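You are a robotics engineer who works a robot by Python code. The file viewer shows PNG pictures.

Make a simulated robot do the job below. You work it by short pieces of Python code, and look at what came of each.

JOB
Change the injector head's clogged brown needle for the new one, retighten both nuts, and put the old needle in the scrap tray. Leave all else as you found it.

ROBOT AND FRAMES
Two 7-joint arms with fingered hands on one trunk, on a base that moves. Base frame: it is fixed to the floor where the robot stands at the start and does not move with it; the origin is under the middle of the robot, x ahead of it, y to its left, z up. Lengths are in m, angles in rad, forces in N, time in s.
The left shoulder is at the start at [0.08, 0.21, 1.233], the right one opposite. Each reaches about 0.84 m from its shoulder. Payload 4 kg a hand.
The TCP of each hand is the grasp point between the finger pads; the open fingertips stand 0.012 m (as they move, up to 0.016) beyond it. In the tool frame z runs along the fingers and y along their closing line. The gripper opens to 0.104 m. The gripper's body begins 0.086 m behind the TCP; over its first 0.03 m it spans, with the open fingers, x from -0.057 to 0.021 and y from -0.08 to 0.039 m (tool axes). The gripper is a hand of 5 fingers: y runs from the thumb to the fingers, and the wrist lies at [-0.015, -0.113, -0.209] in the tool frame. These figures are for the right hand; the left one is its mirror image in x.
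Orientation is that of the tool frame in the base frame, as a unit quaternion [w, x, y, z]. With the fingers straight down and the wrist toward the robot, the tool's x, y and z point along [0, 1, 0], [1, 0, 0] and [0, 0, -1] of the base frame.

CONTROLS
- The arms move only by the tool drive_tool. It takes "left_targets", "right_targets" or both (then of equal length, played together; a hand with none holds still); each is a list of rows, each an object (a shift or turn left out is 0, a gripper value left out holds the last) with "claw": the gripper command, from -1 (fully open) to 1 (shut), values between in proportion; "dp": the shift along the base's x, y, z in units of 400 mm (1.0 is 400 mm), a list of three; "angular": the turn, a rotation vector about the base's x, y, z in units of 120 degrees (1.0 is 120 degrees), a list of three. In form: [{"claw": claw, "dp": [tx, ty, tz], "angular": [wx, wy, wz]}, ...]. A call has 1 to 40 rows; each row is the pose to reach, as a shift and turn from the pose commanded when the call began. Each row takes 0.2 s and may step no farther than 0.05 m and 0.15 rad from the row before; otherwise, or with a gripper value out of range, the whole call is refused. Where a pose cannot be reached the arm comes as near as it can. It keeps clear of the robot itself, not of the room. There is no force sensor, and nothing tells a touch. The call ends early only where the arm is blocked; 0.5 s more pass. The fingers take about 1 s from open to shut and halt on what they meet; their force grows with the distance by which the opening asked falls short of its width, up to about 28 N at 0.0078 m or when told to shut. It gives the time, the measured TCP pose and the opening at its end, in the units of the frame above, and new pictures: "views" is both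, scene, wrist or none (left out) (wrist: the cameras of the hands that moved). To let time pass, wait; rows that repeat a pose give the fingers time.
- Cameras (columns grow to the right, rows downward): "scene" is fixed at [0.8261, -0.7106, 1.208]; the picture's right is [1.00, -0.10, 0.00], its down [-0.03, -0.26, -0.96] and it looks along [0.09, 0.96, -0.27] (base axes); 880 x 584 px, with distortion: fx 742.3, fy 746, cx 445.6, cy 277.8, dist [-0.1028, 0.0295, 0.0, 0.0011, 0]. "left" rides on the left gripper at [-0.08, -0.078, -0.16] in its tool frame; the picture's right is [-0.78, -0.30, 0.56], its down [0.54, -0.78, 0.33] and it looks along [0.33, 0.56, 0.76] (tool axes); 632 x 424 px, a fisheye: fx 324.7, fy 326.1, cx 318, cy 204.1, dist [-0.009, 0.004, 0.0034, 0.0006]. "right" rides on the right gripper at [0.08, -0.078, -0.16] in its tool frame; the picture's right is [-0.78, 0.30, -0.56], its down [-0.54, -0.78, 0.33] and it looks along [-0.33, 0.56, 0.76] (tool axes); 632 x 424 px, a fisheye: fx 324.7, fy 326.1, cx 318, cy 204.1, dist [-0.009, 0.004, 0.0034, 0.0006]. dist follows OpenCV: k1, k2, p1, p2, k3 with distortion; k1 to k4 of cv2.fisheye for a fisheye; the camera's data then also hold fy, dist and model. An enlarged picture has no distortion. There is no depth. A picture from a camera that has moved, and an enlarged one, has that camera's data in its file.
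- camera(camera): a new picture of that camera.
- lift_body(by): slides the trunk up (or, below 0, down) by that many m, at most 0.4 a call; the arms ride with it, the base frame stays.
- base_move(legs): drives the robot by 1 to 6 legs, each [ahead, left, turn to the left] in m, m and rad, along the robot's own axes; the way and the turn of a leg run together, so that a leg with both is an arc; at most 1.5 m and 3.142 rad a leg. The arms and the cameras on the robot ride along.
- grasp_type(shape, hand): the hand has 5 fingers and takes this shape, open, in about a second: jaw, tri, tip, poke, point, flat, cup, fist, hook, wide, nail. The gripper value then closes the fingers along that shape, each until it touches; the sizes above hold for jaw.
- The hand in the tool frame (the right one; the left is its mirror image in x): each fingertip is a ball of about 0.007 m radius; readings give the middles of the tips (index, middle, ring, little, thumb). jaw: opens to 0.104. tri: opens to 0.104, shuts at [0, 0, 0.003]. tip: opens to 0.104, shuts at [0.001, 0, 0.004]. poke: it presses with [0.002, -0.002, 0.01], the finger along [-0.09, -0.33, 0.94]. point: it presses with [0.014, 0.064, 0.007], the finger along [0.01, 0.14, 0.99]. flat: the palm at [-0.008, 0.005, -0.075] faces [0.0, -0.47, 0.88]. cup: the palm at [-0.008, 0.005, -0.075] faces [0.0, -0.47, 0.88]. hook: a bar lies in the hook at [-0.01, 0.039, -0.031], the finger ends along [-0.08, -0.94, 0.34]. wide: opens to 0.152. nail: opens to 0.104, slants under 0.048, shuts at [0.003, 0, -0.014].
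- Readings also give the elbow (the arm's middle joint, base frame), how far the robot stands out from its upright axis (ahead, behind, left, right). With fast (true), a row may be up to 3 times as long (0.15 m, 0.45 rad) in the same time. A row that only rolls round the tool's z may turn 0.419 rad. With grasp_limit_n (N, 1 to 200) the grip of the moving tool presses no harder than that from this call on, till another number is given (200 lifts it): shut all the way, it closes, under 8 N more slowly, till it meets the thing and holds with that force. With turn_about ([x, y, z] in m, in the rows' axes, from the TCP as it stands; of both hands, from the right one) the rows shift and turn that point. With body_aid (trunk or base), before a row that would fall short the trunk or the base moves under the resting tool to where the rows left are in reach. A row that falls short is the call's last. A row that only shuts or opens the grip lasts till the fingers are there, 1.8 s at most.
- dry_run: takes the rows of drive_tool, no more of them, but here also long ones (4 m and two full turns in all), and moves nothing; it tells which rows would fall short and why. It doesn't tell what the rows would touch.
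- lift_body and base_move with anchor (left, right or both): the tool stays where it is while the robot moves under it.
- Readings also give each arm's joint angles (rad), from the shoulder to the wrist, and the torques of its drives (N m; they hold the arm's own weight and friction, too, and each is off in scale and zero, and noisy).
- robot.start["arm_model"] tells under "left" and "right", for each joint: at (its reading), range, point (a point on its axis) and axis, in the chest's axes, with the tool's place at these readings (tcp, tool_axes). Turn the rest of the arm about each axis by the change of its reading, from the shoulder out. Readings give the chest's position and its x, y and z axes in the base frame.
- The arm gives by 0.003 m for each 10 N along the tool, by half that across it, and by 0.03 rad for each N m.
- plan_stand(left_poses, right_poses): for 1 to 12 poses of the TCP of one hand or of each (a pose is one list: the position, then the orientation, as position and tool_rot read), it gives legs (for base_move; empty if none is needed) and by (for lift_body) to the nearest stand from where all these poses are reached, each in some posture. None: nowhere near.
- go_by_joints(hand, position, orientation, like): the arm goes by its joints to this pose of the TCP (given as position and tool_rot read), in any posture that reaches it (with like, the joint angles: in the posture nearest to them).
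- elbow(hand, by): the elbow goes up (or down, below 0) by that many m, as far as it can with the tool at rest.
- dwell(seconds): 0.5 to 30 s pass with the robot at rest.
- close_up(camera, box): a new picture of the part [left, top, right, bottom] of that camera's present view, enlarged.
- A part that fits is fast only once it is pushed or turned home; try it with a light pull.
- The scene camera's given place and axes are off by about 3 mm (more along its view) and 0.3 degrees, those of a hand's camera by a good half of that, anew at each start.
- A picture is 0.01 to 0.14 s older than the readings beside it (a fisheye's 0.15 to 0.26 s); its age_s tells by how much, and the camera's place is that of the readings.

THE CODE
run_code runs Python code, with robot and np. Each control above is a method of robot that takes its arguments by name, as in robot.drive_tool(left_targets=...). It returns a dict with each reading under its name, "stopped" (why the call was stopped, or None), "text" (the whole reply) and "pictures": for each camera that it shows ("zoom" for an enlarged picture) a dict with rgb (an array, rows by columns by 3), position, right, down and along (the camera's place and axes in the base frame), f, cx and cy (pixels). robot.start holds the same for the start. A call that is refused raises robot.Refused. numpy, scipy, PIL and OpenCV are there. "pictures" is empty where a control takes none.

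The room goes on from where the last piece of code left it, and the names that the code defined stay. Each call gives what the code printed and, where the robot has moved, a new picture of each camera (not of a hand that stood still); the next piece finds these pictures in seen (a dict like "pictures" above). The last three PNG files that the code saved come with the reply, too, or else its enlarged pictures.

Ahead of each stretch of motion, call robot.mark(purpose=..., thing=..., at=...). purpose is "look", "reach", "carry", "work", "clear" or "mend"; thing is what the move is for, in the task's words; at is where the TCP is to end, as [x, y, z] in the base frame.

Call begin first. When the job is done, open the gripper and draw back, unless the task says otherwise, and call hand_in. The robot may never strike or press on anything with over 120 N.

Request:
begin()

```text
The code runs in /workdir/runs/start0.
time: 0.0
left_position: [0.4989, 0.2308, 1.0545]
left_tool_rot: [0.0, 0.707, 0.707, 0.0]
left_finger_gap: 0.1038
left_shape: jaw
left_fingertips: [[-0.0059, 0.0574, 0.003], [0.0108, 0.0587, 0.0042], [0.0277, 0.0598, -0.0003], [0.043, 0.0577, -0.0189], [0.0005, -0.0591, 0.0015]]
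left_joint angles: [0.11, 0.707, 0.012, 1.937, 0.073, -2.0, -0.07]
left_joint torques: [-0.68, 9.57, 0.31, 2.87, 0.11, 0.89, -0.04]
left_elbow: [0.2602, 0.2276, 0.9931]
right_position: [0.5374, -0.2047, 1.1158]
right_tool_rot: [0.0, 0.708, 0.706, 0.001]
right_finger_gap: 0.1035
right_shape: jaw
right_fingertips: [[0.0062, 0.0579, 0.0026], [-0.0106, 0.0582, 0.0045], [-0.0281, 0.0593, 0.0009], [-0.0426, 0.057, -0.0188], [0.0001, -0.0591, 0.0021]]
right_joint angles: [0.358, 1.023, -0.414, 1.752, 0.396, -2.011, 0.293]
right_joint torques: [1.21, 14.54, 3.14, 1.16, 0.0, 0.72, -0.16]
right_elbow: [0.3087, -0.3046, 1.0626]
trunk travel left (down, up): [-0.608, 0.232]
robot x, y, heading: [-0.0042, -0.0004, 0.002]
stands out: [0.613, 0.27, 0.294, 0.367]
chest position: [0.0042, 0.0008, 1.2325]
chest axes: [[1.0, 0.0, -0.0028], [0.0, 1.0, 0.0001], [0.0028, -0.0001, 1.0]]
at 0 s; pictures: scene, right, left
```

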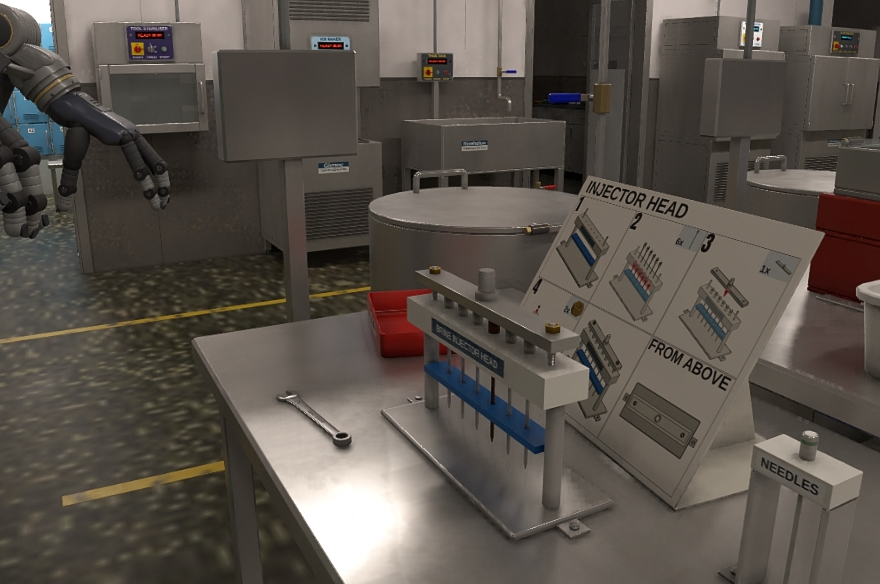

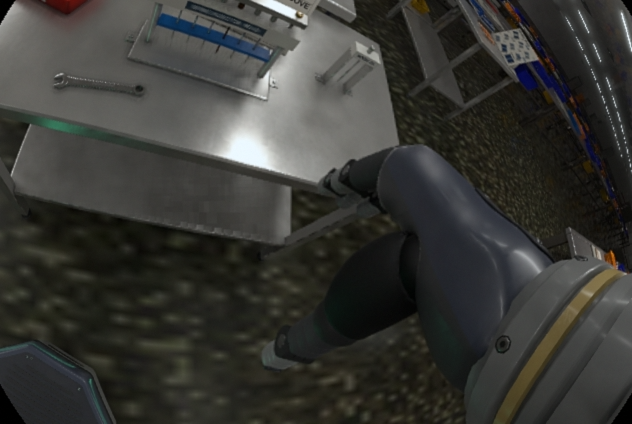

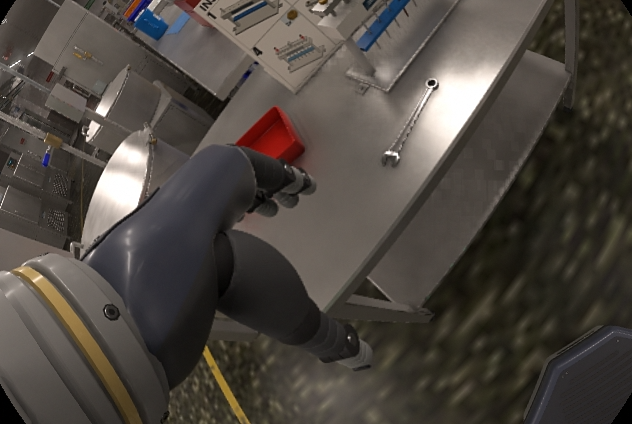

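```python
print(robot.start.keys())
for k,v in robot.start.items():
    if k not in ('pictures','text'): print(k, v)
for k,p in robot.start['pictures'].items():
    print(k, {a:b for a,b in p.items() if a!='rgb'})
r=robot.close_up(camera='scene', box=[520,170,830,510])
from PIL import Image
Image.fromarray(r['pictures']['zoom']['rgb']).save('a.png')
print({a:b for a,b in r['pictures']['zoom'].items() if a!='rgb'}, r['pictures']['zoom']['rgb'].shape)
r=robot.close_up(camera='scene', box=[400,250,620,400])
Image.fromarray(r['pictures']['zoom']['rgb']).save('b.png')
r=robot.close_up(camera='scene', box=[370,370,640,550])
Image.fromarray(r['pictures']['zoom']['rgb']).save('c.png')
```

```text
dict_keys(['stopped', 'text', 'time', 'left_position', 'left_tool_rot', 'left_finger_gap', 'left_shape', 'left_fingertips', 'left_joint angles', 'left_joint torques', 'left_elbow', 'right_position', 'right_tool_rot', 'right_finger_gap', 'right_shape', 'right_fingertips', 'right_joint angles', 'right_joint torques', 'right_elbow', 'trunk travel left (down, up)', 'robot x, y, heading', 'stands out', 'chest position', 'chest axes', 'pictures', 'arm_model'])
stopped None
time 0.0
left_position [0.4989, 0.2308, 1.0545]
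left_tool_rot [0.0, 0.707, 0.707, 0.0]
left_finger_gap 0.1038
left_shape jaw
left_fingertips [[-0.0059, 0.0574, 0.003], [0.0108, 0.0587, 0.0042], [0.0277, 0.0598, -0.0003], [0.043, 0.0577, -0.0189], [0.0005, -0.0591, 0.0015]]
left_joint angles [0.11, 0.707, 0.012, 1.937, 0.073, -2.0, -0.07]
left_joint torques [-0.68, 9.57, 0.31, 2.87, 0.11, 0.89, -0.04]
left_elbow [0.2602, 0.2276, 0.9931]
right_position [0.5374, -0.2047, 1.1158]
right_tool_rot [0.0, 0.708, 0.706, 0.001]
right_finger_gap 0.1035
right_shape jaw
right_fingertips [[0.0062, 0.0579, 0.0026], [-0.0106, 0.0582, 0.0045], [-0.0281, 0.0593, 0.0009], [-0.0426, 0.057, -0.0188], [0.0001, -0.0591, 0.0021]]
right_joint angles [0.358, 1.023, -0.414, 1.752, 0.396, -2.011, 0.293]
right_joint torques [1.21, 14.54, 3.14, 1.16, 0.0, 0.72, -0.16]
right_elbow [0.3087, -0.3046, 1.0626]
trunk travel left (down, up) [-0.608, 0.232]
robot x, y, heading [-0.0042, -0.0004, 0.002]
stands out [0.613, 0.27, 0.294, 0.367]
chest position [0.0042, 0.0008, 1.2325]
chest axes [[1.0, 0.0, -0.0028], [0.0, 1.0, 0.0001], [0.0028, -0.0001, 1.0]]
arm_model {'left': {'at': [0.10943, 0.70756, 0.01274, 1.93784, 0.07278, -2.00032, -0.06964], 'range': [[-1.8675, 1.8675], [-1.15192, 2.16421], [-2.56563, 2.56563], [0.03491, 2.56563], [-2.86234, 2.86234], [-2.00713, 2.00713], [-3.00197, 3.00197]], 'point': [[0.0763, 0.2101, 0.0703], [0.0765, 0.2101, 0.0003], [0.1348, 0.2165, -0.0679], [0.2559, 0.2295, -0.2402], [0.2835, 0.2336, -0.1462], [0.3793, 0.2466, 0.0335], [0.4217, 0.2466, -0.0222]], 'axis': [[-0.0028, 0.0001, 1.0], [0.1092, -0.994, 0.0004], [-0.6482, -0.0709, 0.7581], [0.1188, -0.9929, 0.0087], [-0.4695, -0.0639, -0.8806], [0.0548, -0.9976, 0.0432], [-0.6058, 0.0012, 0.7956]], 'slides': [False, False, False, False, False, False, False], 'tcp': [0.4938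, 0.2314, -0.1752], 'tool_axes': [[0.0007, 1.0, -0.001], [1.0, -0.0007, 0.005], [0.005, -0.001, -1.0]]}, 'right': {'at': [0.35762, 1.02241, -0.41347, 1.75318, 0.39567, -2.01149, 0.29322], 'range': [[-1.8675, 1.8675], [-1.15192, 2.16421], [-2.56563, 2.56563], [0.03491, 2.56563], [-2.86234, 2.86234], [-2.00713, 2.00713], [-3.00197, 3.00197]], 'point': [[0.0763, -0.2099, 0.0703], [0.0765, -0.2099, 0.0003], [0.1486, -0.2368, -0.0464], [0.305, -0.3037, -0.171], [0.3285, -0.2736, -0.0807], [0.4163, -0.2206, 0.0956], [0.4588, -0.2206, 0.0399]], 'axis': [[0.0028, -0.0001, -1.0], [-0.3501, -0.9367, -0.0009], [0.8008, -0.2988, -0.519], [-0.1254, -0.9311, 0.3426], [0.4307, 0.26, 0.8643], [0.2288, -0.9578, 0.1741], [0.6059, 0.0001, -0.7955]], 'slides': [False, False, False, False, False, False, False], 'tcp': [0.5309, -0.2055, -0.113], 'tool_axes': [[0.0012, 1.0, 0.0011], [1.0, -0.0012, 0.0051], [0.0051, 0.0011, -1.0]]}}
scene {'position': array([ 0.8261, -0.7106,  1.208 ]), 'right': array([ 0.9954, -0.0963,  0.    ]), 'down': array([-0.0255, -0.2638, -0.9642]), 'along': array([ 0.0928,  0.9598, -0.2651]), 'f': 742.3, 'cx': 445.6, 'cy': 277.8, 'fy': 746.0, 'dist': array([-0.1028,  0.0295,  0.    ,  0.0011,  0.    ]), 'model': 'radial', 'age_s': 0.039}
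right {'position': array([ 0.459 , -0.1263,  1.2765]), 'right': array([ 0.2951, -0.777 ,  0.556 ]), 'down': array([-0.7782, -0.5331, -0.332 ]), 'along': array([ 0.5545, -0.3347, -0.762 ]), 'f': 324.7, 'cx': 318.0, 'cy': 204.1, 'fy': 326.1, 'dist': array([-0.009 ,  0.004 ,  0.0034,  0.0006]), 'model': 'fisheye', 'age_s': 0.23}
left {'position': array([0.4216, 0.1516, 1.2146]), 'right': array([-0.2959, -0.7766, -0.5563]), 'down': array([-0.7764,  0.5348, -0.3336]), 'along': array([ 0.5564,  0.3332, -0.7612]), 'f': 324.7, 'cx': 318.0, 'cy': 204.1, 'fy': 326.1, 'dist': array([-0.009 ,  0.004 ,  0.0034,  0.0006]), 'model': 'fisheye', 'age_s': 0.191}
{'position': array([ 0.8261, -0.7106,  1.208 ]), 'right': array([ 0.9954, -0.0963,  0.    ]), 'down': array([-0.0255, -0.2638, -0.9642]), 'along': array([ 0.0928,  0.9598, -0.2651]), 'f': 1232.2, 'cx': 63.8, 'cy': 182.9, 'age_s': 0.039} (580, 880, 3)
at 0 s; pictures: a.png, b.png, c.png
```

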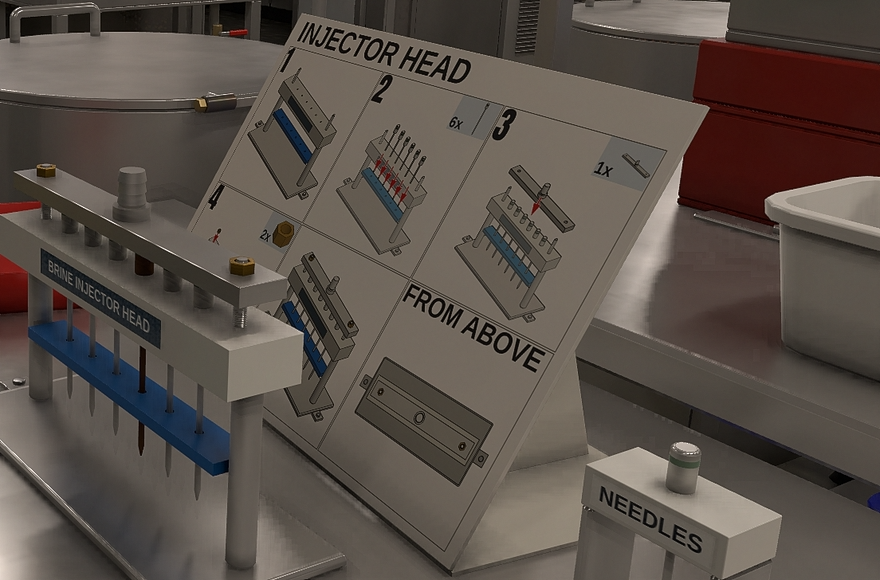

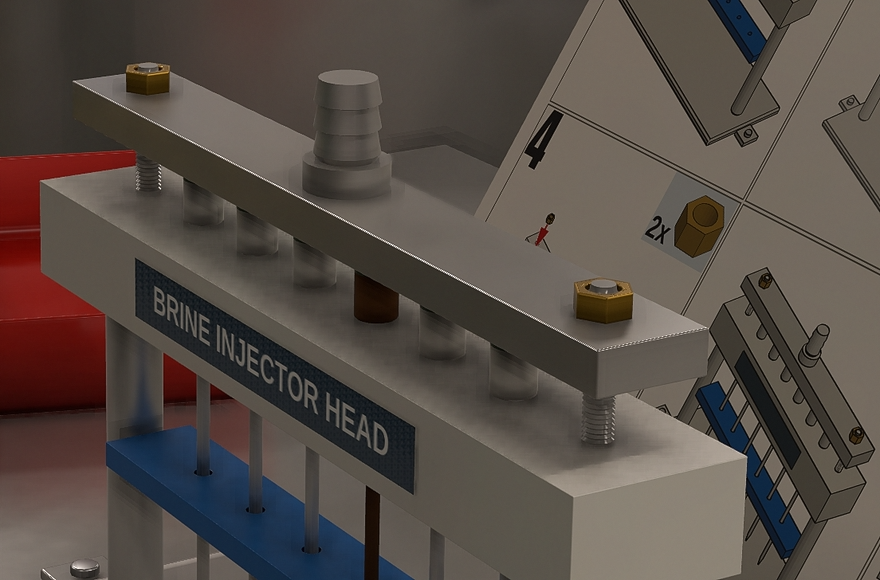

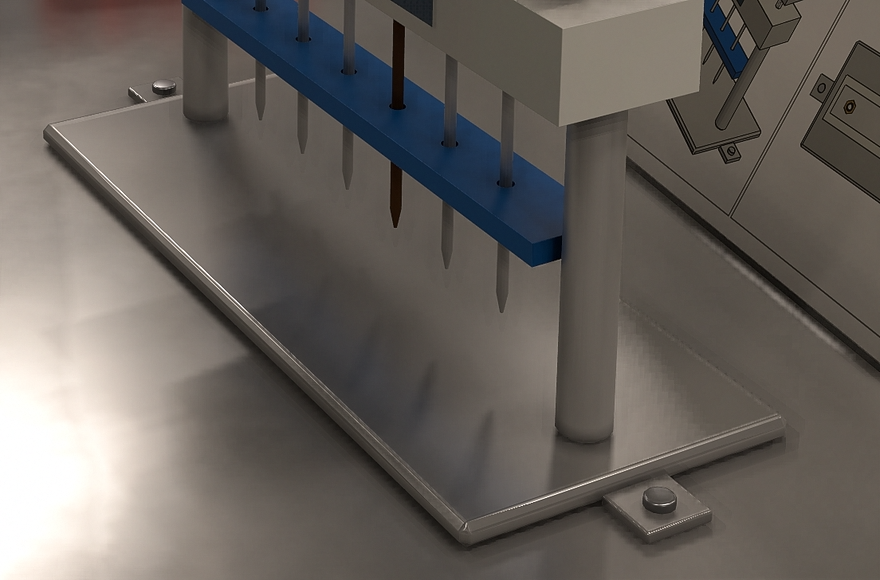

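```python
def zoom(cam, box, name):
    r=robot.close_up(camera=cam, box=box)
    p=r['pictures']['zoom']
    Image.fromarray(p['rgb']).save(name)
    return p
Z={}
Z['wrench']=zoom('scene',[250,370,380,460],'a.png')
Z['stand']=zoom('scene',[690,410,880,584],'b.png')
Z['card']=zoom('scene',[600,195,820,380],'c.png')
```

```text
at 0 s; pictures: a.png, b.png, c.png
```

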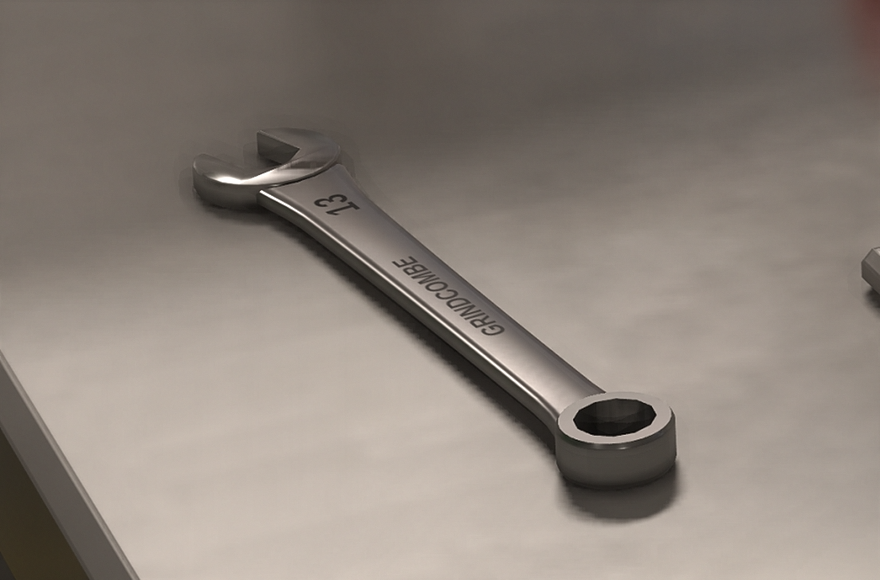

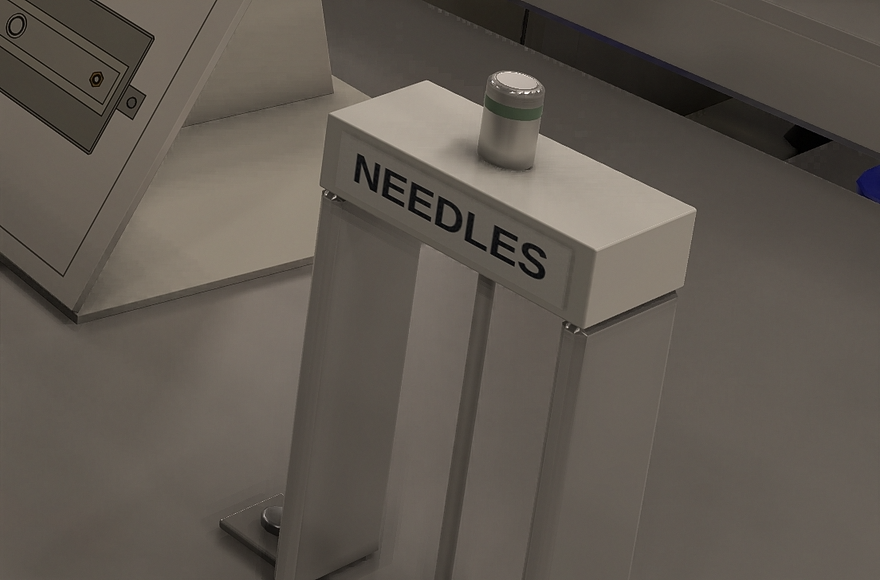

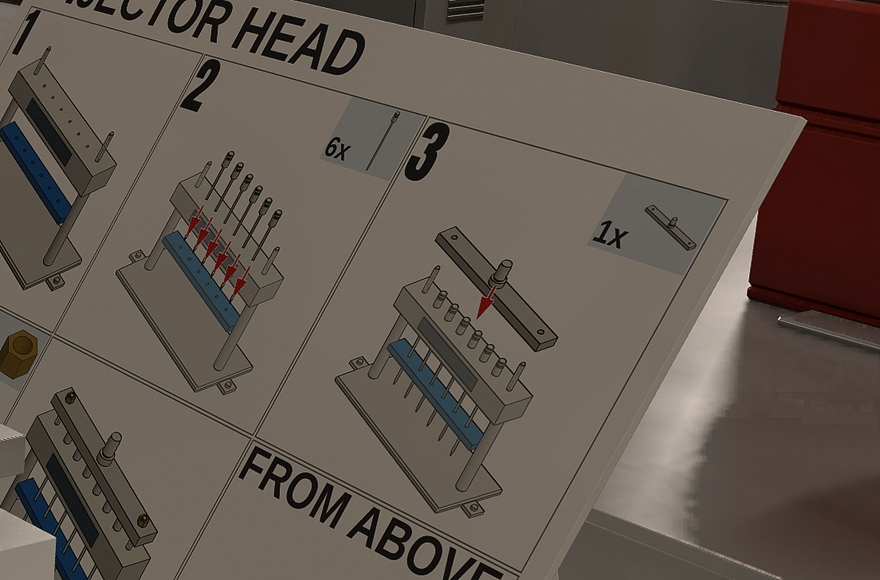

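```python
import cv2, pickle
def ray(p,u,v):
    f=p['f']; fy=p.get('fy',f)
    x=(u-p['cx'])/f; y=(v-p['cy'])/fy
    m=p.get('model')
    if m=='radial':
        K=np.array([[f,0,p['cx']],[0,fy,p['cy']],[0,0,1.]])
        x,y=cv2.undistortPointsIter(np.array([[[u,v]]],float),K,np.array(p['dist']),None,None,(3,50,1e-10))[0,0]
    elif m=='fisheye':
        k=p['dist']; td=np.hypot(x,y); t=td
        for i in range(30):
            t=t-(t*(1+k[0]*t**2+k[1]*t**4+k[2]*t**6+k[3]*t**8)-td)/(1+3*k[0]*t**2+5*k[1]*t**4+7*k[2]*t**6+9*k[3]*t**8)
        s=np.sin(t)/max(td,1e-12)
        d=x*s*p['right']+y*s*p['down']+np.cos(t)*p['along']
        return np.array(p['position']), d/np.linalg.norm(d)
    d=x*p['right']+y*p['down']+p['along']
    return np.array(p['position']), d/np.linalg.norm(d)
def proj(p,X):
    X=np.atleast_2d(X)-p['position']
    R=np.array([p['right'],p['down'],p['along']])
    c=X@np.linalg.inv(R)
    f=p['f']; fy=p.get('fy',f); m=p.get('model')
    if m=='fisheye':
        k=p['dist']; r=np.hypot(c[:,0],c[:,1]); t=np.arctan2(r,c[:,2])
        td=t*(1+k[0]*t**2+k[1]*t**4+k[2]*t**6+k[3]*t**8)
        x=td*c[:,0]/r; y=td*c[:,1]/r
    else:
        x=c[:,0]/c[:,2]; y=c[:,1]/c[:,2]
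        if m=='radial':
            k1,k2,p1,p2,k3=p['dist']; r2=x*x+y*y; g=1+k1*r2+k2*r2*r2+k3*r2**3
            x,y=x*g+2*p1*x*y+p2*(r2+2*x*x), y*g+p1*(r2+2*y*y)+2*p2*x*y
    return np.squeeze(np.stack([f*x+p['cx'],fy*y+p['cy']],1))
def onz(p,u,v,z):
    o,d=ray(p,u,v); return o+d*(z-o[2])/d[2]
def tri(*obs):
    A=np.zeros((3,3)); b=np.zeros(3); rs=[ray(*o) for o in obs]
    for o,d in rs:
        M=np.eye(3)-np.outer(d,d); A+=M; b+=M@o
    X=np.linalg.solve(A,b)
    return X,[round(float(np.linalg.norm(np.cross(X-o,d))),4) for o,d in rs]
np.set_printoptions(precision=4,suppress=True,linewidth=160)
S0=robot.start['pictures']
Z['r1']=zoom('right',[30,0,330,150],'a.png')
Z['l1']=zoom('left',[280,0,480,180],'b.png')
Z['r2']=zoom('right',[230,0,400,110],'c.png')
for k in ['r1','l1','r2']: print({a:b for a,b in Z[k].items() if a!='rgb'},Z[k]['rgb'].shape)
```

```text
{'position': array([ 0.459 , -0.1263,  1.2765]), 'right': array([ 0.2951, -0.777 ,  0.556 ]), 'down': array([-0.7782, -0.5331, -0.332 ]), 'along': array([ 0.5545, -0.3347, -0.762 ]), 'f': 398.6, 'cx': 614.7, 'cy': 566.2, 'age_s': 0.23} (632, 632, 3)
{'position': array([0.4216, 0.1516, 1.2146]), 'right': array([-0.2959, -0.7766, -0.5563]), 'down': array([-0.7764,  0.5348, -0.3336]), 'along': array([ 0.5564,  0.3332, -0.7612]), 'f': 808.4, 'cx': 110.0, 'cy': 673.0, 'age_s': 0.191} (632, 632, 3)
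{'position': array([ 0.459 , -0.1263,  1.2765]), 'right': array([ 0.2951, -0.777 ,  0.556 ]), 'down': array([-0.7782, -0.5331, -0.332 ]), 'along': array([ 0.5545, -0.3347, -0.762 ]), 'f': 1011.9, 'cx': 327.6, 'cy': 844.7, 'age_s': 0.23} (632, 632, 3)
at 0 s; pictures: a.png, b.png, c.png
```

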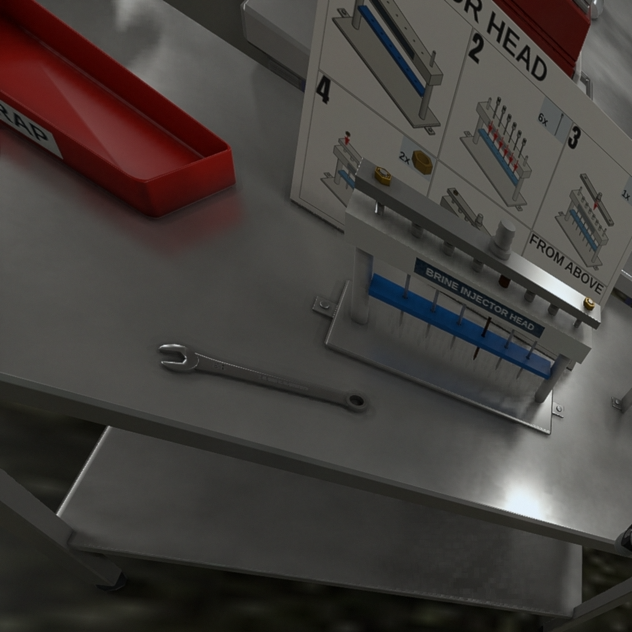

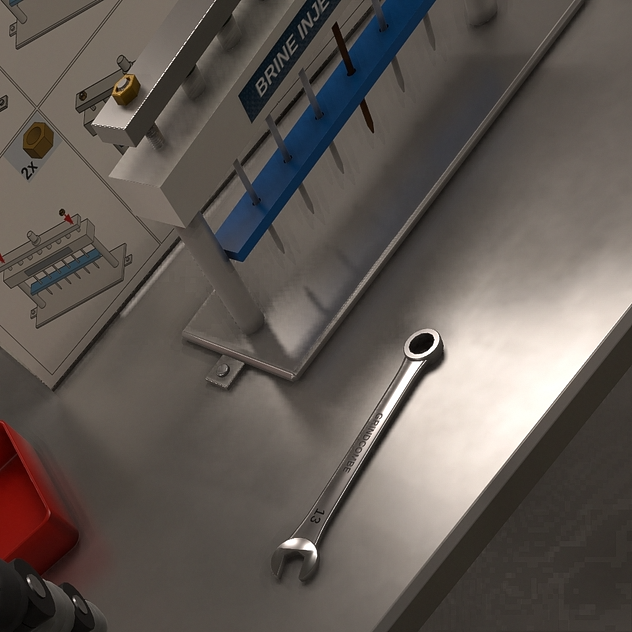

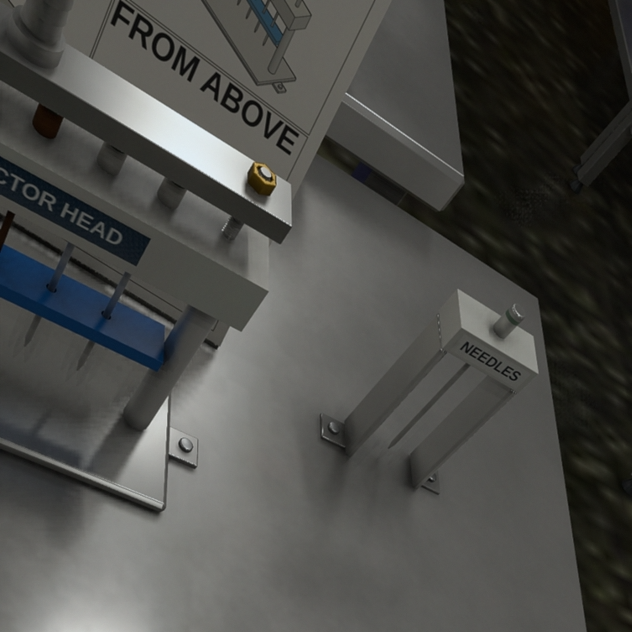

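```python
Z['b']=robot.close_up(camera='scene', box=[400,250,620,400])['pictures']['zoom']
Z['c']=robot.close_up(camera='scene', box=[370,370,640,550])['pictures']['zoom']
print('nutL stud top',tri((Z['b'],148,66),(Z['r1'],383,173),(Z['l1'],122,86)))
print('nutR stud top',tri((Z['b'],603,284),(Z['r1'],590,302),(Z['r2'],265,172)))
print('barb top',tri((Z['b'],348,77),(Z['r1'],509,224)))
print('ring',tri((Z['wrench'],615,417),(Z['r1'],356,400),(Z['l1'],422,344)))
print('new needle top',tri((Z['stand'],516,80),(Z['r2'],517,311)))
print('bolt R',tri((Z['c'],659,494),(Z['r2'],186,443),(Z['r1'],559,409)))
print('bolt L',tri((Z['c'],164,85),(Z['l1'],222,370),(Z['r1'],325,305)))
print('brown tip',tri((Z['c'],395,228),(Z['l1'],373,132),(Z['r1'],475,359)))
print('brown blue hole',tri((Z['c'],397,106),(Z['l1'],351,69),(Z['r1'],484,334)))
print('plate corner FL',tri((Z['c'],46,130),(Z['l1'],296,379),(Z['r1'],326,345)))
print('plate corner FR',tri((Z['c'],466,533),(Z['r2'],163,508),(Z['r1'],550,432)))
print('block corner top FR',tri((Z['b'],574,497),(Z['r2'],268,292)))
print('block corner top FL',tri((Z['b'],40,181),(Z['l1'],160,187),(Z['r1'],346,208)))
print('bar corner top FR',tri((Z['b'],598,350),(Z['r2'],290,227)))
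print('bar corner top FL',tri((Z['b'],73,81),(Z['l1'],124,129)))
```

```text
nutL stud top (array([0.8951, 0.1207, 0.9904]), [0.0016, 0.0034, 0.0026])
nutR stud top (array([ 0.9818, -0.0928,  0.9911]), [0.0012, 0.001, 0.0003])
barb top (array([0.9378, 0.0114, 1.0155]), [0.0002, 0.0002])
ring (array([0.7833, 0.0611, 0.8121]), [0.0015, 0.0024, 0.0026])
new needle top (array([ 1.1378, -0.2583,  0.9569]), [0.0015, 0.0015])
bolt R (array([ 0.9995, -0.136 ,  0.8111]), [0.0013, 0.0003, 0.0014])
bolt L (array([0.8775, 0.1628, 0.8098]), [0.0017, 0.0033, 0.0036])
brown tip (array([ 0.9465, -0.0004,  0.8286]), [0.002, 0.0033, 0.0034])
brown blue hole (array([ 0.9463, -0.0003,  0.8741]), [0.002, 0.0028, 0.0026])
plate corner FL (array([0.8287, 0.1278, 0.808 ]), [0.0014, 0.0028, 0.0034])
plate corner FR (array([ 0.9422, -0.1452,  0.8096]), [0.0, 0.0012, 0.0012])
block corner top FR (array([ 0.9691, -0.1249,  0.9524]), [0.0009, 0.0009])
block corner top FL (array([0.8635, 0.1333, 0.953 ]), [0.0019, 0.0023, 0.003])
bar corner top FR (array([ 0.9754, -0.1162,  0.9838]), [0.0011, 0.0011])
bar corner top FL (array([0.8725, 0.1346, 0.9844]), [0.0007, 0.0007])
at 0 s; pictures: 011_zoom.png, 012_zoom.png
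```

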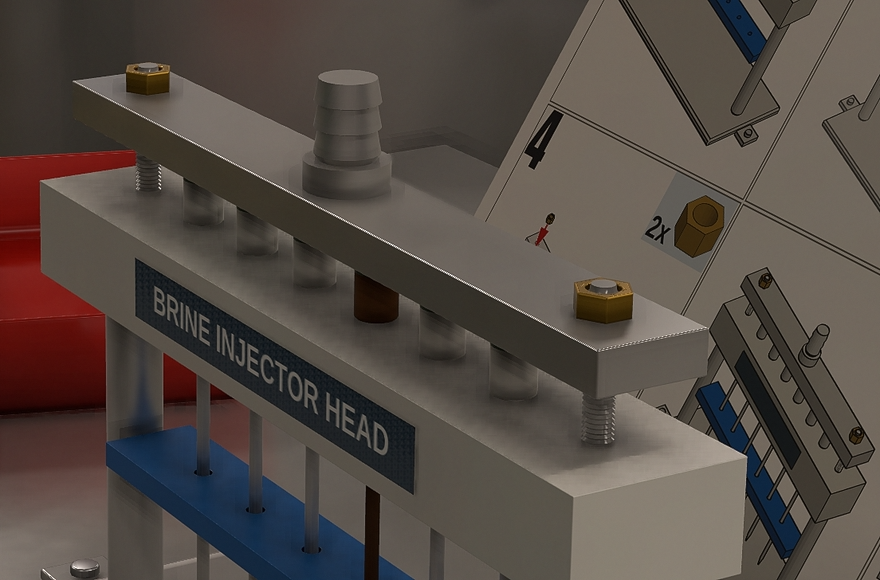

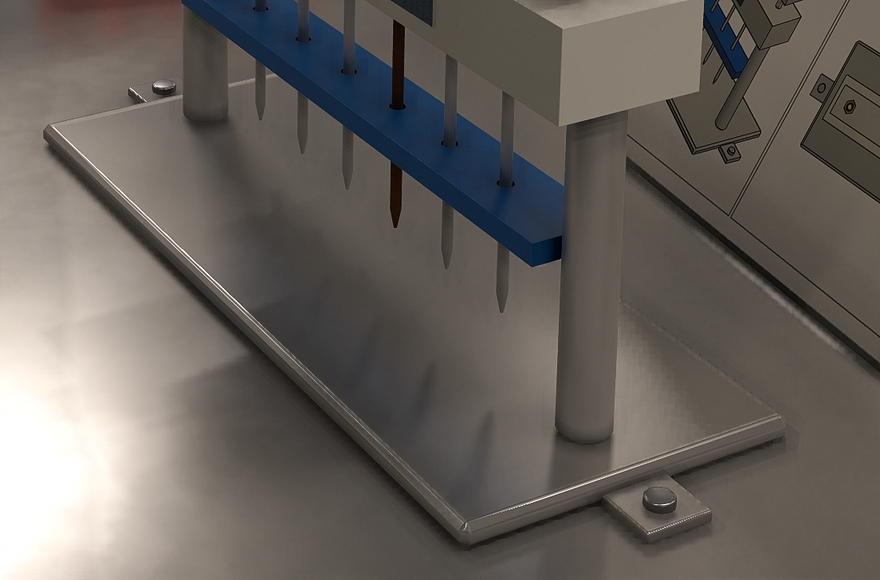

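```python
def zoom_at(cam,p,X,w,name=None):
    u,v=proj(p,X)
    H,W=p['rgb'].shape[:2]
    h=w*H/W if cam=='scene' else w
    b=[u-w/2,v-h/2,u+w/2,v+h/2]
    if b[0]<0: b[2]-=b[0]; b[0]=0
    if b[1]<0: b[3]-=b[1]; b[1]=0
    if b[2]>W: b[0]-=b[2]-W; b[2]=W
    if b[3]>H: b[1]-=b[3]-H; b[3]=H
    q=robot.close_up(camera=cam, box=[float(x) for x in b])['pictures']['zoom']
    if name: Image.fromarray(q['rgb']).save(name)
    return q
Z['nR']=zoom_at('scene',S0['scene'],[0.9818,-0.0928,0.975],75,'a.png')
Z['nL']=zoom_at('scene',S0['scene'],[0.8951,0.1207,0.975],75,'b.png')
Z['br']=zoom_at('scene',S0['scene'],[0.94,0.005,0.98],110,'c.png')
for k in ['nR','nL','br']: print({a:b for a,b in Z[k].items() if a in('f','cx','cy')},Z[k]['rgb'].shape)
```

```text
{'f': 8636.0, 'cx': -793.7, 'cy': -455.0} (580, 880, 3)
{'f': 8682.5, 'cx': 553.5, 'cy': 254.1} (580, 880, 3)
{'f': 5919.4, 'cx': 91.5, 'cy': 69.5} (580, 880, 3)
at 0 s; pictures: a.png, b.png, c.png
```

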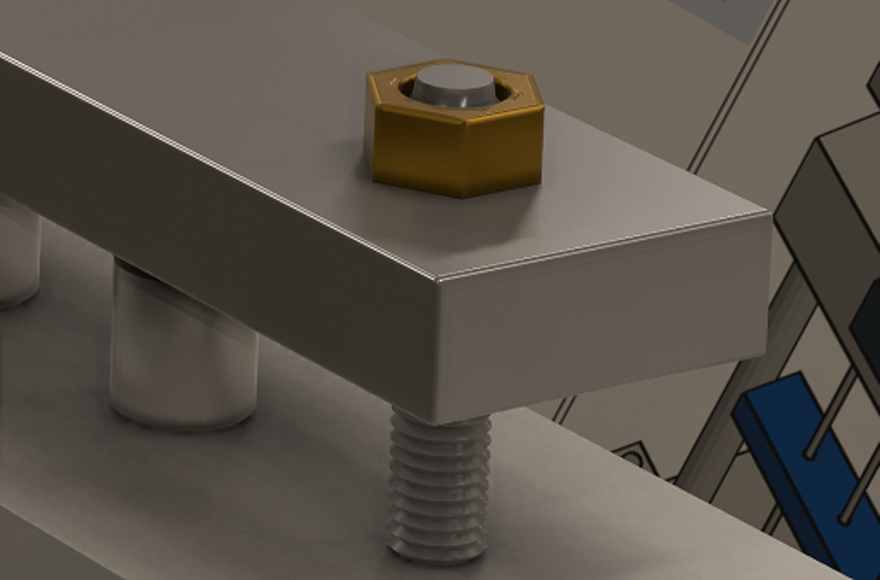

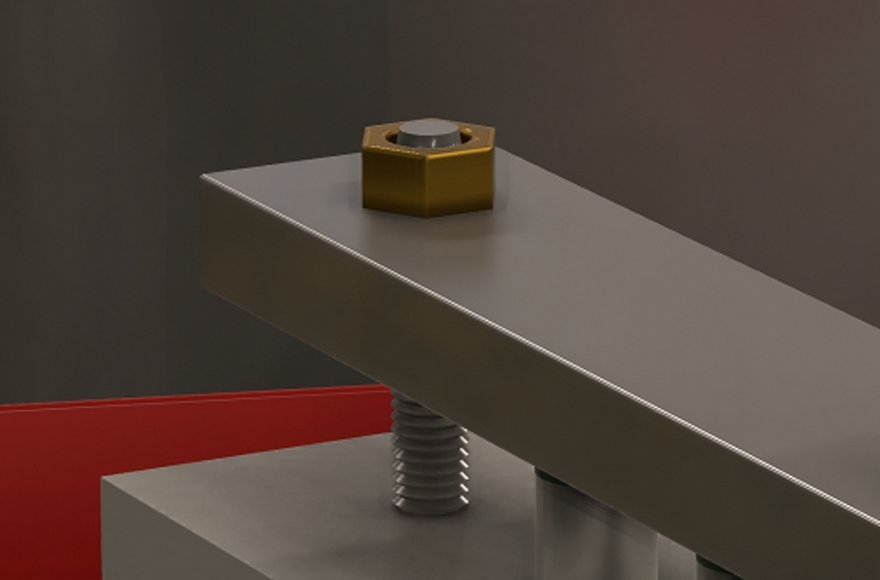

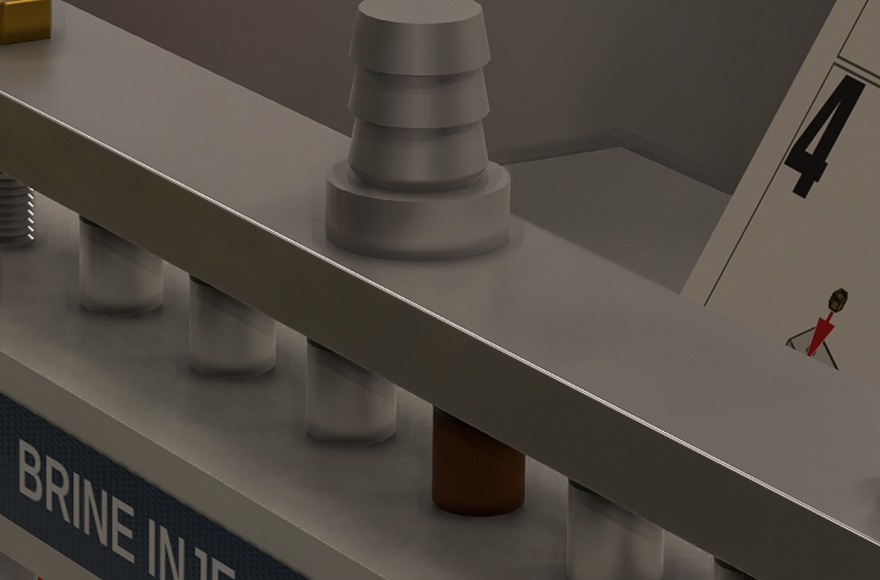

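```python
sc=S0['scene']
zt=0.803
print('table corner FL',onz(sc,192,339,zt),'edge',onz(sc,346,583,zt),'far-left edge',onz(sc,368,312,zt))
print('edge r1',onz(Z['r1'],0,374,zt),onz(Z['r1'],632,553,zt),' l1',onz(Z['l1'],376,630,zt),onz(Z['l1'],631,305,zt))
print('r2 back right corner',onz(Z['r2'],538,298,zt),onz(Z['r2'],586,630,zt))
print('tray near corner top',tri((sc,380,335),(Z['r1'],147,181),(Z['l1'],51,514)))
print('tray corner bottom',onz(Z['r1'],155,216,zt),onz(Z['r1'],234,183,zt), onz(sc,383,357,zt))
print('card BL',onz(Z['r1'],291,199,zt),onz(Z['l1'],52,389,zt),'BR',onz(sc,676,509,zt))
print('open end',tri((Z['wrench'],240,150),(Z['r1'],170,356),(Z['l1'],293,568)))
Z['r3']=zoom('right',[0,0,250,120],'a.png')
Z['l2']=zoom('left',[180,60,340,220],'b.png')
Z['s3']=zoom('scene',[340,250,480,370],'c.png')
```

```text
table corner FL [0.528  0.4286 0.803 ] edge [ 0.7932 -0.1868  0.803 ] far-left edge [0.8096 0.5432 0.803 ]
edge r1 [0.613  0.2373 0.803 ] [ 0.8453 -0.3548  0.803 ]  l1 [0.6439 0.1735 0.803 ] [ 0.7274 -0.0231  0.803 ]
r2 back right corner [ 1.5097 -0.3374  0.803 ] [ 1.1439 -0.4882  0.803 ]
tray near corner top (array([0.8329, 0.3075, 0.8454]), [0.0041, 0.0057, 0.0043])
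tray corner bottom [0.8415 0.3124 0.803 ] [0.9553 0.321  0.803 ] [0.8327 0.3247 0.803 ]
card BL [0.9972 0.2845 0.803 ] [1.001  0.2886 0.803 ] BR [ 1.11  -0.109  0.803]
open end (array([0.7033, 0.1909, 0.8099]), [0.0026, 0.003, 0.0031])
at 0 s; pictures: a.png, b.png, c.png
```

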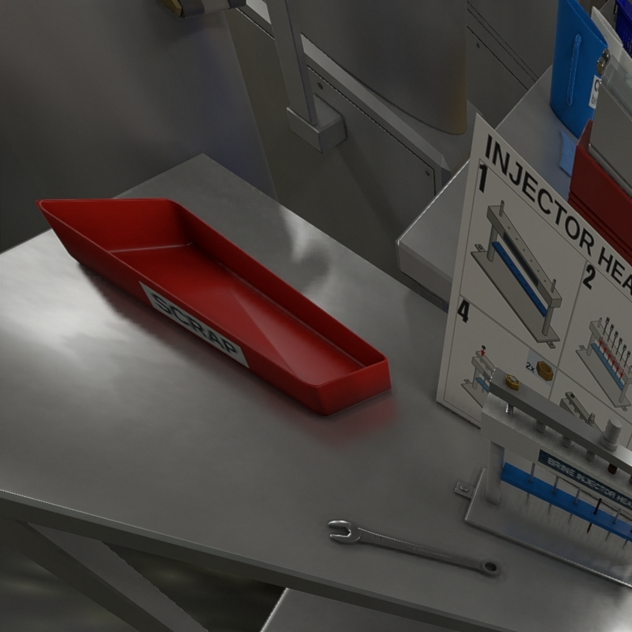

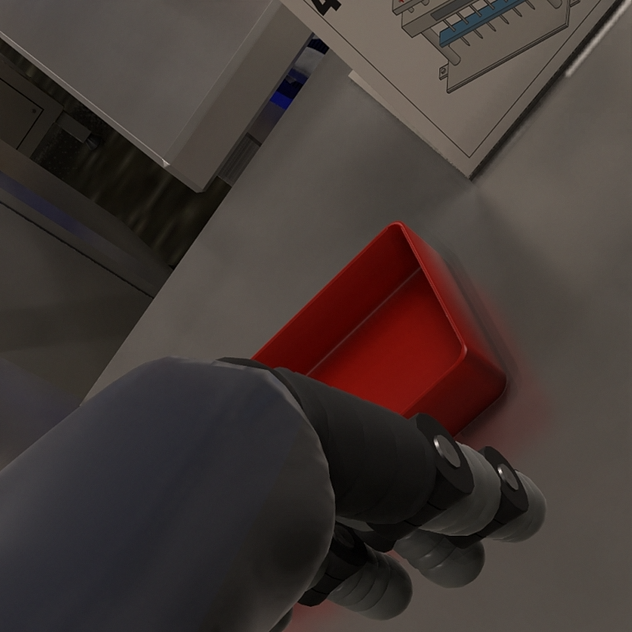

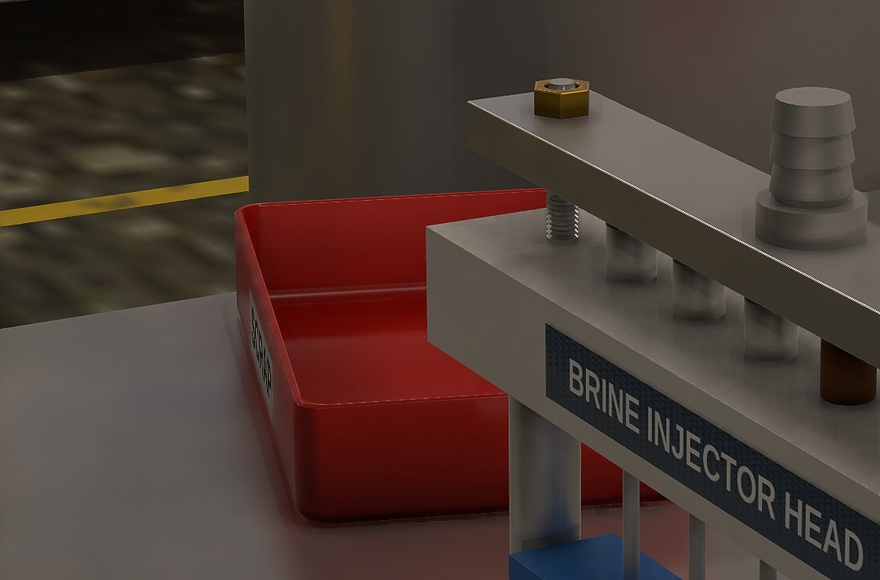

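```python
from scipy.spatial.transform import Rotation as Rot
from scipy.optimize import least_squares
print('tray top corners',[onz(Z['r3'],u,v,0.845) for u,v in [(38,202),(171,200),(388,357),(318,387)]])
print('card top L',tri((sc,587,176),(Z['r3'],476,114)))
AM=robot.start['arm_model']
def fk(hand,q,full=False):
    m=AM[hand]; R=np.eye(3); t=np.zeros(3); pts=[]; axs=[]
    for i in range(7):
        a=np.array(m['axis'][i]); a/=np.linalg.norm(a); p=np.array(m['point'][i])
        pts.append(R@p+t); axs.append(R@a)
        Ri=Rot.from_rotvec(a*(q[i]-m['at'][i])).as_matrix()
        t=R@(p-Ri@p)+t; R=R@Ri
    P=R@np.array(m['tcp'])+t; RT=R@np.array(m['tool_axes']).T
    if full: return P,RT,np.array(pts),np.array(axs)
    return P,RT
def jac(hand,q):
    P,RT,pts,axs=fk(hand,q,True)
    return np.vstack([np.cross(axs,P-pts).T,axs.T]),P,RT
def ik(hand,P,R,q0,it=60,margin=0.03):
    rg=np.array(AM[hand]['range']); q=np.array(q0,float)
    for i in range(it):
        J,p,r=jac(hand,q)
        e=np.r_[P-p,0.3*Rot.from_matrix(R@r.T).as_rotvec()]
        if np.linalg.norm(e)<2e-4: break
        J[3:]*=0.3
        w=1/(1+ 2*((q-rg.mean(1))/(rg[:,1]-rg.mean(1)))**8*10)
        dq=(w[:,None]*J.T)@np.linalg.solve(J@(w[:,None]*J.T)+1e-4*np.eye(6),e)
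        dq*=min(1,0.3/np.abs(dq).max())
        q=np.clip(q+dq,rg[:,0]+margin,rg[:,1]-margin)
    return q,np.linalg.norm(e)
R0=np.array([[0,1,0],[1,0,0],[0,0,-1.]]).T
def Rz(a): return Rot.from_euler('z',a,degrees=True).as_matrix()
def Ryaw(a): return Rz(a)@R0
def sweep(hand,P):
    q0,e=ik(hand,P,Ryaw(0),AM[hand]['at'],200)
    if e>1e-3: return None
    out=[]
    for s in (-1,1):
        q=q0; a=0
        while abs(a)<220:
            q2,e=ik(hand,P,Ryaw(a+s*10),q,30)
            if e>1e-3: break
            q=q2; a+=s*10
        out.append(a)
    return out
for d in (0.50,0.54,0.58):
  for dz in (-0.15,-0.25,-0.35,-0.45):
    print(d,dz,'R hand: nutR',sweep('right',np.array([d,-0.115,dz])),'nutL',sweep('right',np.array([d,0.115,dz])))
```

```text
tray top corners [array([0.8165, 0.5154, 0.845 ]), array([0.9334, 0.5253, 0.845 ]), array([0.9573, 0.3183, 0.845 ]), array([0.8366, 0.3039, 0.845 ])]
card top L (array([1.1275, 0.3176, 1.0671]), [0.0012, 0.0012])
0.5 -0.15 R hand: nutR [-130, 160] nutL [-70, 140]
0.5 -0.25 R hand: nutR [-170, 200] nutL [-80, 140]
0.5 -0.35 R hand: nutR [-170, 200] nutL [-70, 130]
0.5 -0.45 R hand: nutR [-150, 170] nutL [-60, 120]
0.54 -0.15 R hand: nutR [-110, 140] nutL [-20, 120]
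0.54 -0.25 R hand: nutR [-140, 160] nutL [-70, 120]
0.54 -0.35 R hand: nutR [-150, 160] nutL [-60, 110]
0.54 -0.45 R hand: nutR [-120, 120] nutL [-40, 100]
0.58 -0.15 R hand: nutR [-110, 120] nutL [-50, 100]
0.58 -0.25 R hand: nutR [-120, 130] nutL [-50, 100]
0.58 -0.35 R hand: nutR [-110, 120] nutL [-50, 100]
0.58 -0.45 R hand: nutR [-90, 100] nutL [-30, 80]
at 0 s; pictures: none, as the robot has not moved
```

```python
pr,pl=S0['right'],S0['left']
Z['r4']=zoom('right',[0,280,160,424],'a.png')
Z['l4']=zoom('left',[472,280,632,424],'b.png')
HC=np.array([0.9385,0.0135,0]); yawH=22.1
N=Rz(yawH)@np.array([1.,0,0]); U=Rz(yawH)@np.array([0,1.,0])
def toH(X): X=np.array(X,float); return np.array([(X-HC)@N,(X-HC)@U,X[2]])
def fromH(n,u,z): return HC+n*N+u*U+np.array([0,0,z])
for z in (0.15,0.2,0.25,0.3,0.35):
    print(z,'R',[onz(pr,u,v,z)[:2] for u,v in [(112,412),(85,366),(35,342)]],'L',[onz(pl,u,v,z)[:2] for u,v in [(524,412),(552,352),(605,326)]])
for z in (0.15,0.2,0.25,0.3):
    print(z,'shelf front R',[toH(onz(pr,u,v,z)) for u,v in [(16,192),(150,229),(262,243)]],'L',[toH(onz(pl,u,v,z)) for u,v in [(430,303),(510,205),(570,72)]])
```

```text
0.15 R [array([ 0.1647, -0.2128]), array([ 0.2636, -0.077 ]), array([0.2414, 0.1026])] L [array([0.1456, 0.2336]), array([0.2762, 0.085 ]), array([ 0.2524, -0.0973])]
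0.2 R [array([ 0.1778, -0.209 ]), array([ 0.2723, -0.0791]), array([0.251 , 0.0924])] L [array([0.1585, 0.2297]), array([0.283 , 0.0881]), array([ 0.2603, -0.0856])]
0.25 R [array([ 0.1908, -0.2051]), array([ 0.281 , -0.0813]), array([0.2607, 0.0823])] L [array([0.1715, 0.2259]), array([0.2899, 0.0912]), array([ 0.2683, -0.0739])]
0.3 R [array([ 0.2039, -0.2013]), array([ 0.2896, -0.0835]), array([0.2703, 0.0721])] L [array([0.1845, 0.222 ]), array([0.2967, 0.0944]), array([ 0.2762, -0.0622])]
0.35 R [array([ 0.217 , -0.1974]), array([ 0.2983, -0.0857]), array([0.28 , 0.062])] L [array([0.1974, 0.2182]), array([0.3035, 0.0975]), array([ 0.2842, -0.0505])]
0.15 shelf front R [array([-0.1478,  0.5126,  0.15  ]), array([-0.1706, -0.0107,  0.15  ]), array([-0.1468, -0.447 ,  0.15  ])] L [array([-0.1695,  0.4516,  0.15  ]), array([-0.1856,  0.0342,  0.15  ]), array([-0.1311, -0.5781,  0.15  ])]
0.2 shelf front R [array([-0.1632,  0.4921,  0.2   ]), array([-0.1851, -0.008 ,  0.2   ]), array([-0.1624, -0.4249,  0.2   ])] L [array([-0.1816,  0.4456,  0.2   ]), array([-0.197 ,  0.0477,  0.2   ]), array([-0.145 , -0.5358,  0.2   ])]
0.25 shelf front R [array([-0.1787,  0.4716,  0.25  ]), array([-0.1996, -0.0052,  0.25  ]), array([-0.1779, -0.4028,  0.25  ])] L [array([-0.1937,  0.4395,  0.25  ]), array([-0.2083,  0.0613,  0.25  ]), array([-0.1589, -0.4935,  0.25  ])]
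0.3 shelf front R [array([-0.1942,  0.4511,  0.3   ]), array([-0.2141, -0.0025,  0.3   ]), array([-0.1934, -0.3807,  0.3   ])] L [array([-0.2058,  0.4334,  0.3   ]), array([-0.2196,  0.0748,  0.3   ]), array([-0.1728, -0.4512,  0.3   ])]
at 0 s; pictures: a.png, b.png
```

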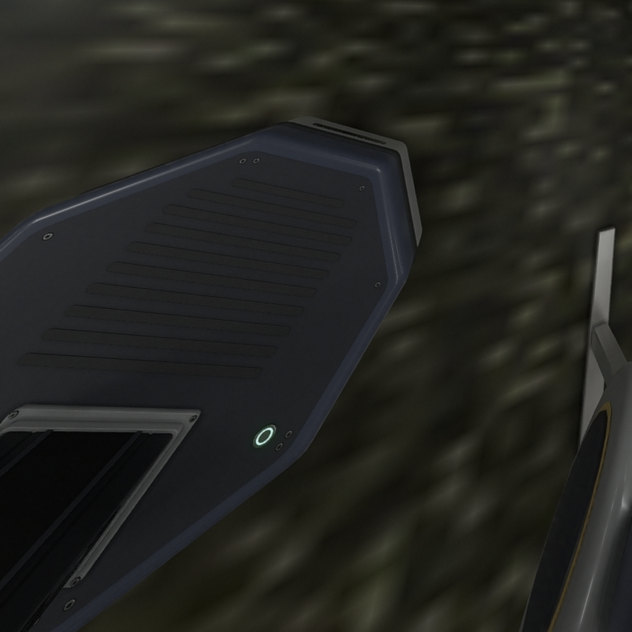

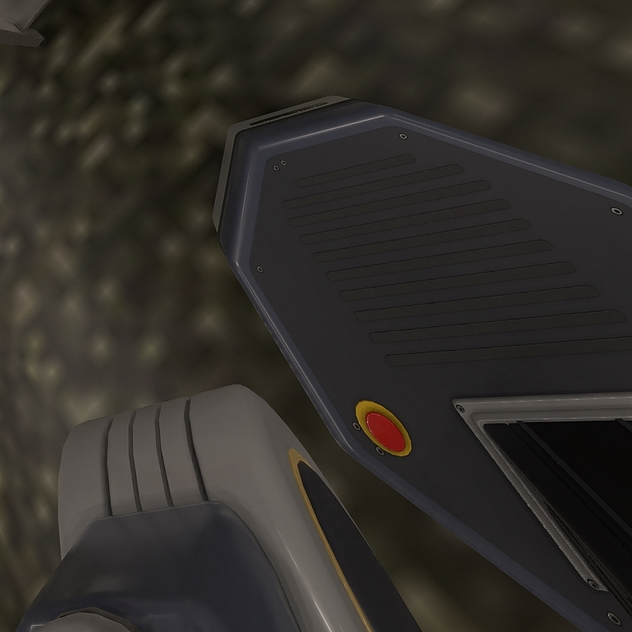

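```python
LOG=[]
def keep(r,tag=''):
    global last
    last=r; LOG.append((tag,{k:v for k,v in r.items() if k not in('text',)}))
    return r
def brief(r,hands=('left','right')):
    print('t',r['time'],'stopped',r['stopped'])
    for h in hands:
        print(h,'H',toH(r[h+'_position']),'P',r[h+'_position'],'q',r[h+'_tool_rot'],'gap',r[h+'_finger_gap'])
tgt=fromH(-0.53,0,0); th=np.radians(yawH)-0.002
d=tgt[:2]-np.array([-0.0042,-0.0004])
v=(Rz(-np.degrees(th/2+0.002))[:2,:2]@d)/np.sinc(th/2/np.pi)
print(v,th)
robot.mark(purpose='reach',thing='wrench',at=[0.743,0.126,0.81])
r=keep(robot.lift_body(by=0.11))
r=keep(robot.base_move(legs=[[float(v[0]),float(v[1]),float(th)]]))
print(r['text'])
```

```text
[ 0.41   -0.2707] 0.38371776469074687
time: 5.4
left_position: [0.8322, 0.2133, 1.1639]
left_tool_rot: [-0.001, 0.563, 0.827, -0.001]
left_finger_gap: 0.1038
left_shape: jaw
left_fingertips: [[-0.0059, 0.0574, 0.003], [0.0108, 0.0587, 0.0042], [0.0277, 0.0598, -0.0003], [0.043, 0.0577, -0.0189], [0.0005, -0.0591, 0.0015]]
left_joint angles: [0.11, 0.714, 0.012, 1.936, 0.073, -2.005, -0.07]
left_joint torques: [-0.51, 9.57, 0.44, 3.16, 0.07, 0.78, -0.03]
left_elbow: [0.6087, 0.1221, 1.102]
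right_position: [1.0266, -0.1805, 1.2264]
right_tool_rot: [-0.002, 0.563, 0.826, 0.0]
right_finger_gap: 0.1035
right_shape: jaw
right_fingertips: [[0.0062, 0.0579, 0.0026], [-0.0106, 0.0582, 0.0045], [-0.0281, 0.0593, 0.0009], [-0.0426, 0.057, -0.0188], [0.0001, -0.0591, 0.0021]]
right_joint angles: [0.354, 1.028, -0.408, 1.749, 0.396, -2.016, 0.291]
right_joint torques: [1.23, 14.71, 3.23, 1.34, 0.06, 0.59, -0.14]
right_elbow: [0.8516, -0.3549, 1.1694]
trunk travel left (down, up): [-0.716, 0.124]
robot x, y, heading: [0.4526, -0.1841, 0.373]
stands out: [0.614, 0.27, 0.293, 0.367]
chest position: [0.4544, -0.1848, 1.341]
chest axes: [[0.9303, 0.3667, -0.0034], [-0.3667, 0.9303, 0.0005], [0.0034, 0.0008, 1.0]]
at 5 s; pictures: scene, right, left
```

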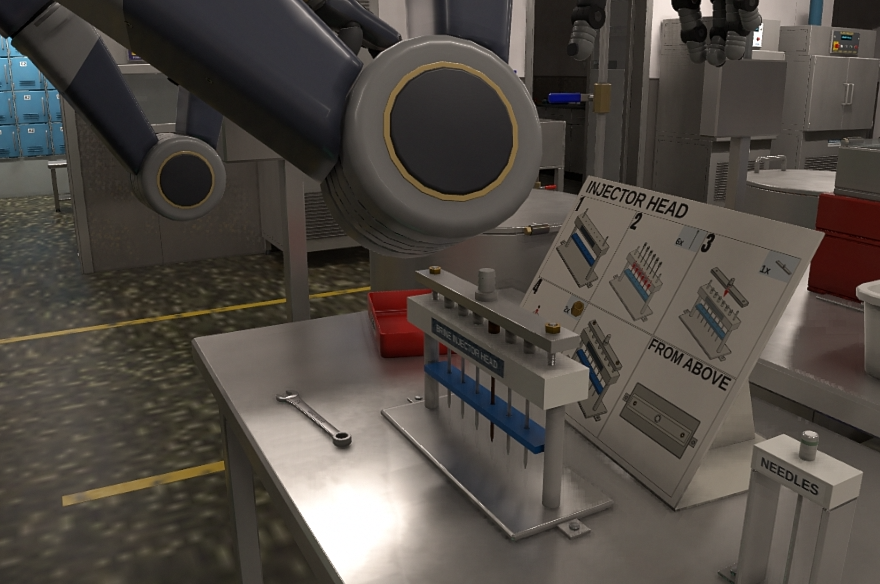

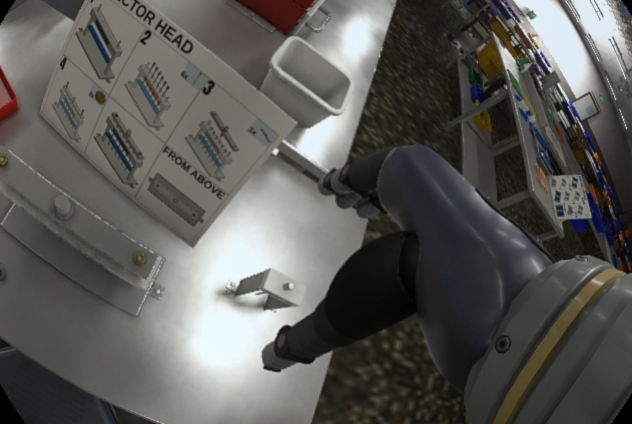

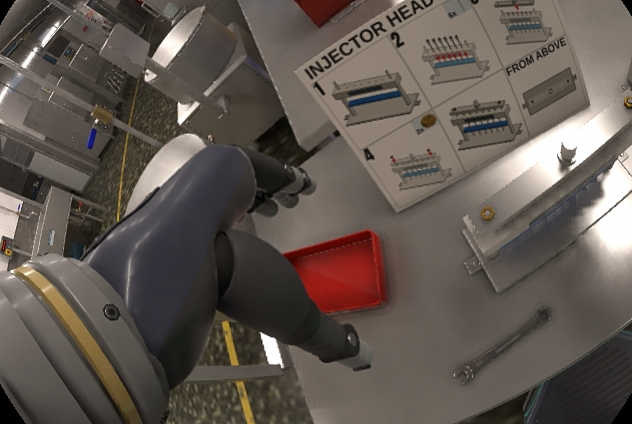

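```python
S1=dict(seen)
Z['card2']=zoom('left',[295,0,595,215],'a.png')
Z['w2']=zoom_at('left',S1['left'],[0.743,0.126,0.81],130,'b.png')
Z['nL2']=zoom_at('left',S1['left'],[0.8951,0.1207,0.99],80,'c.png')
```

```text
at 5 s; pictures: a.png, b.png, c.png
```

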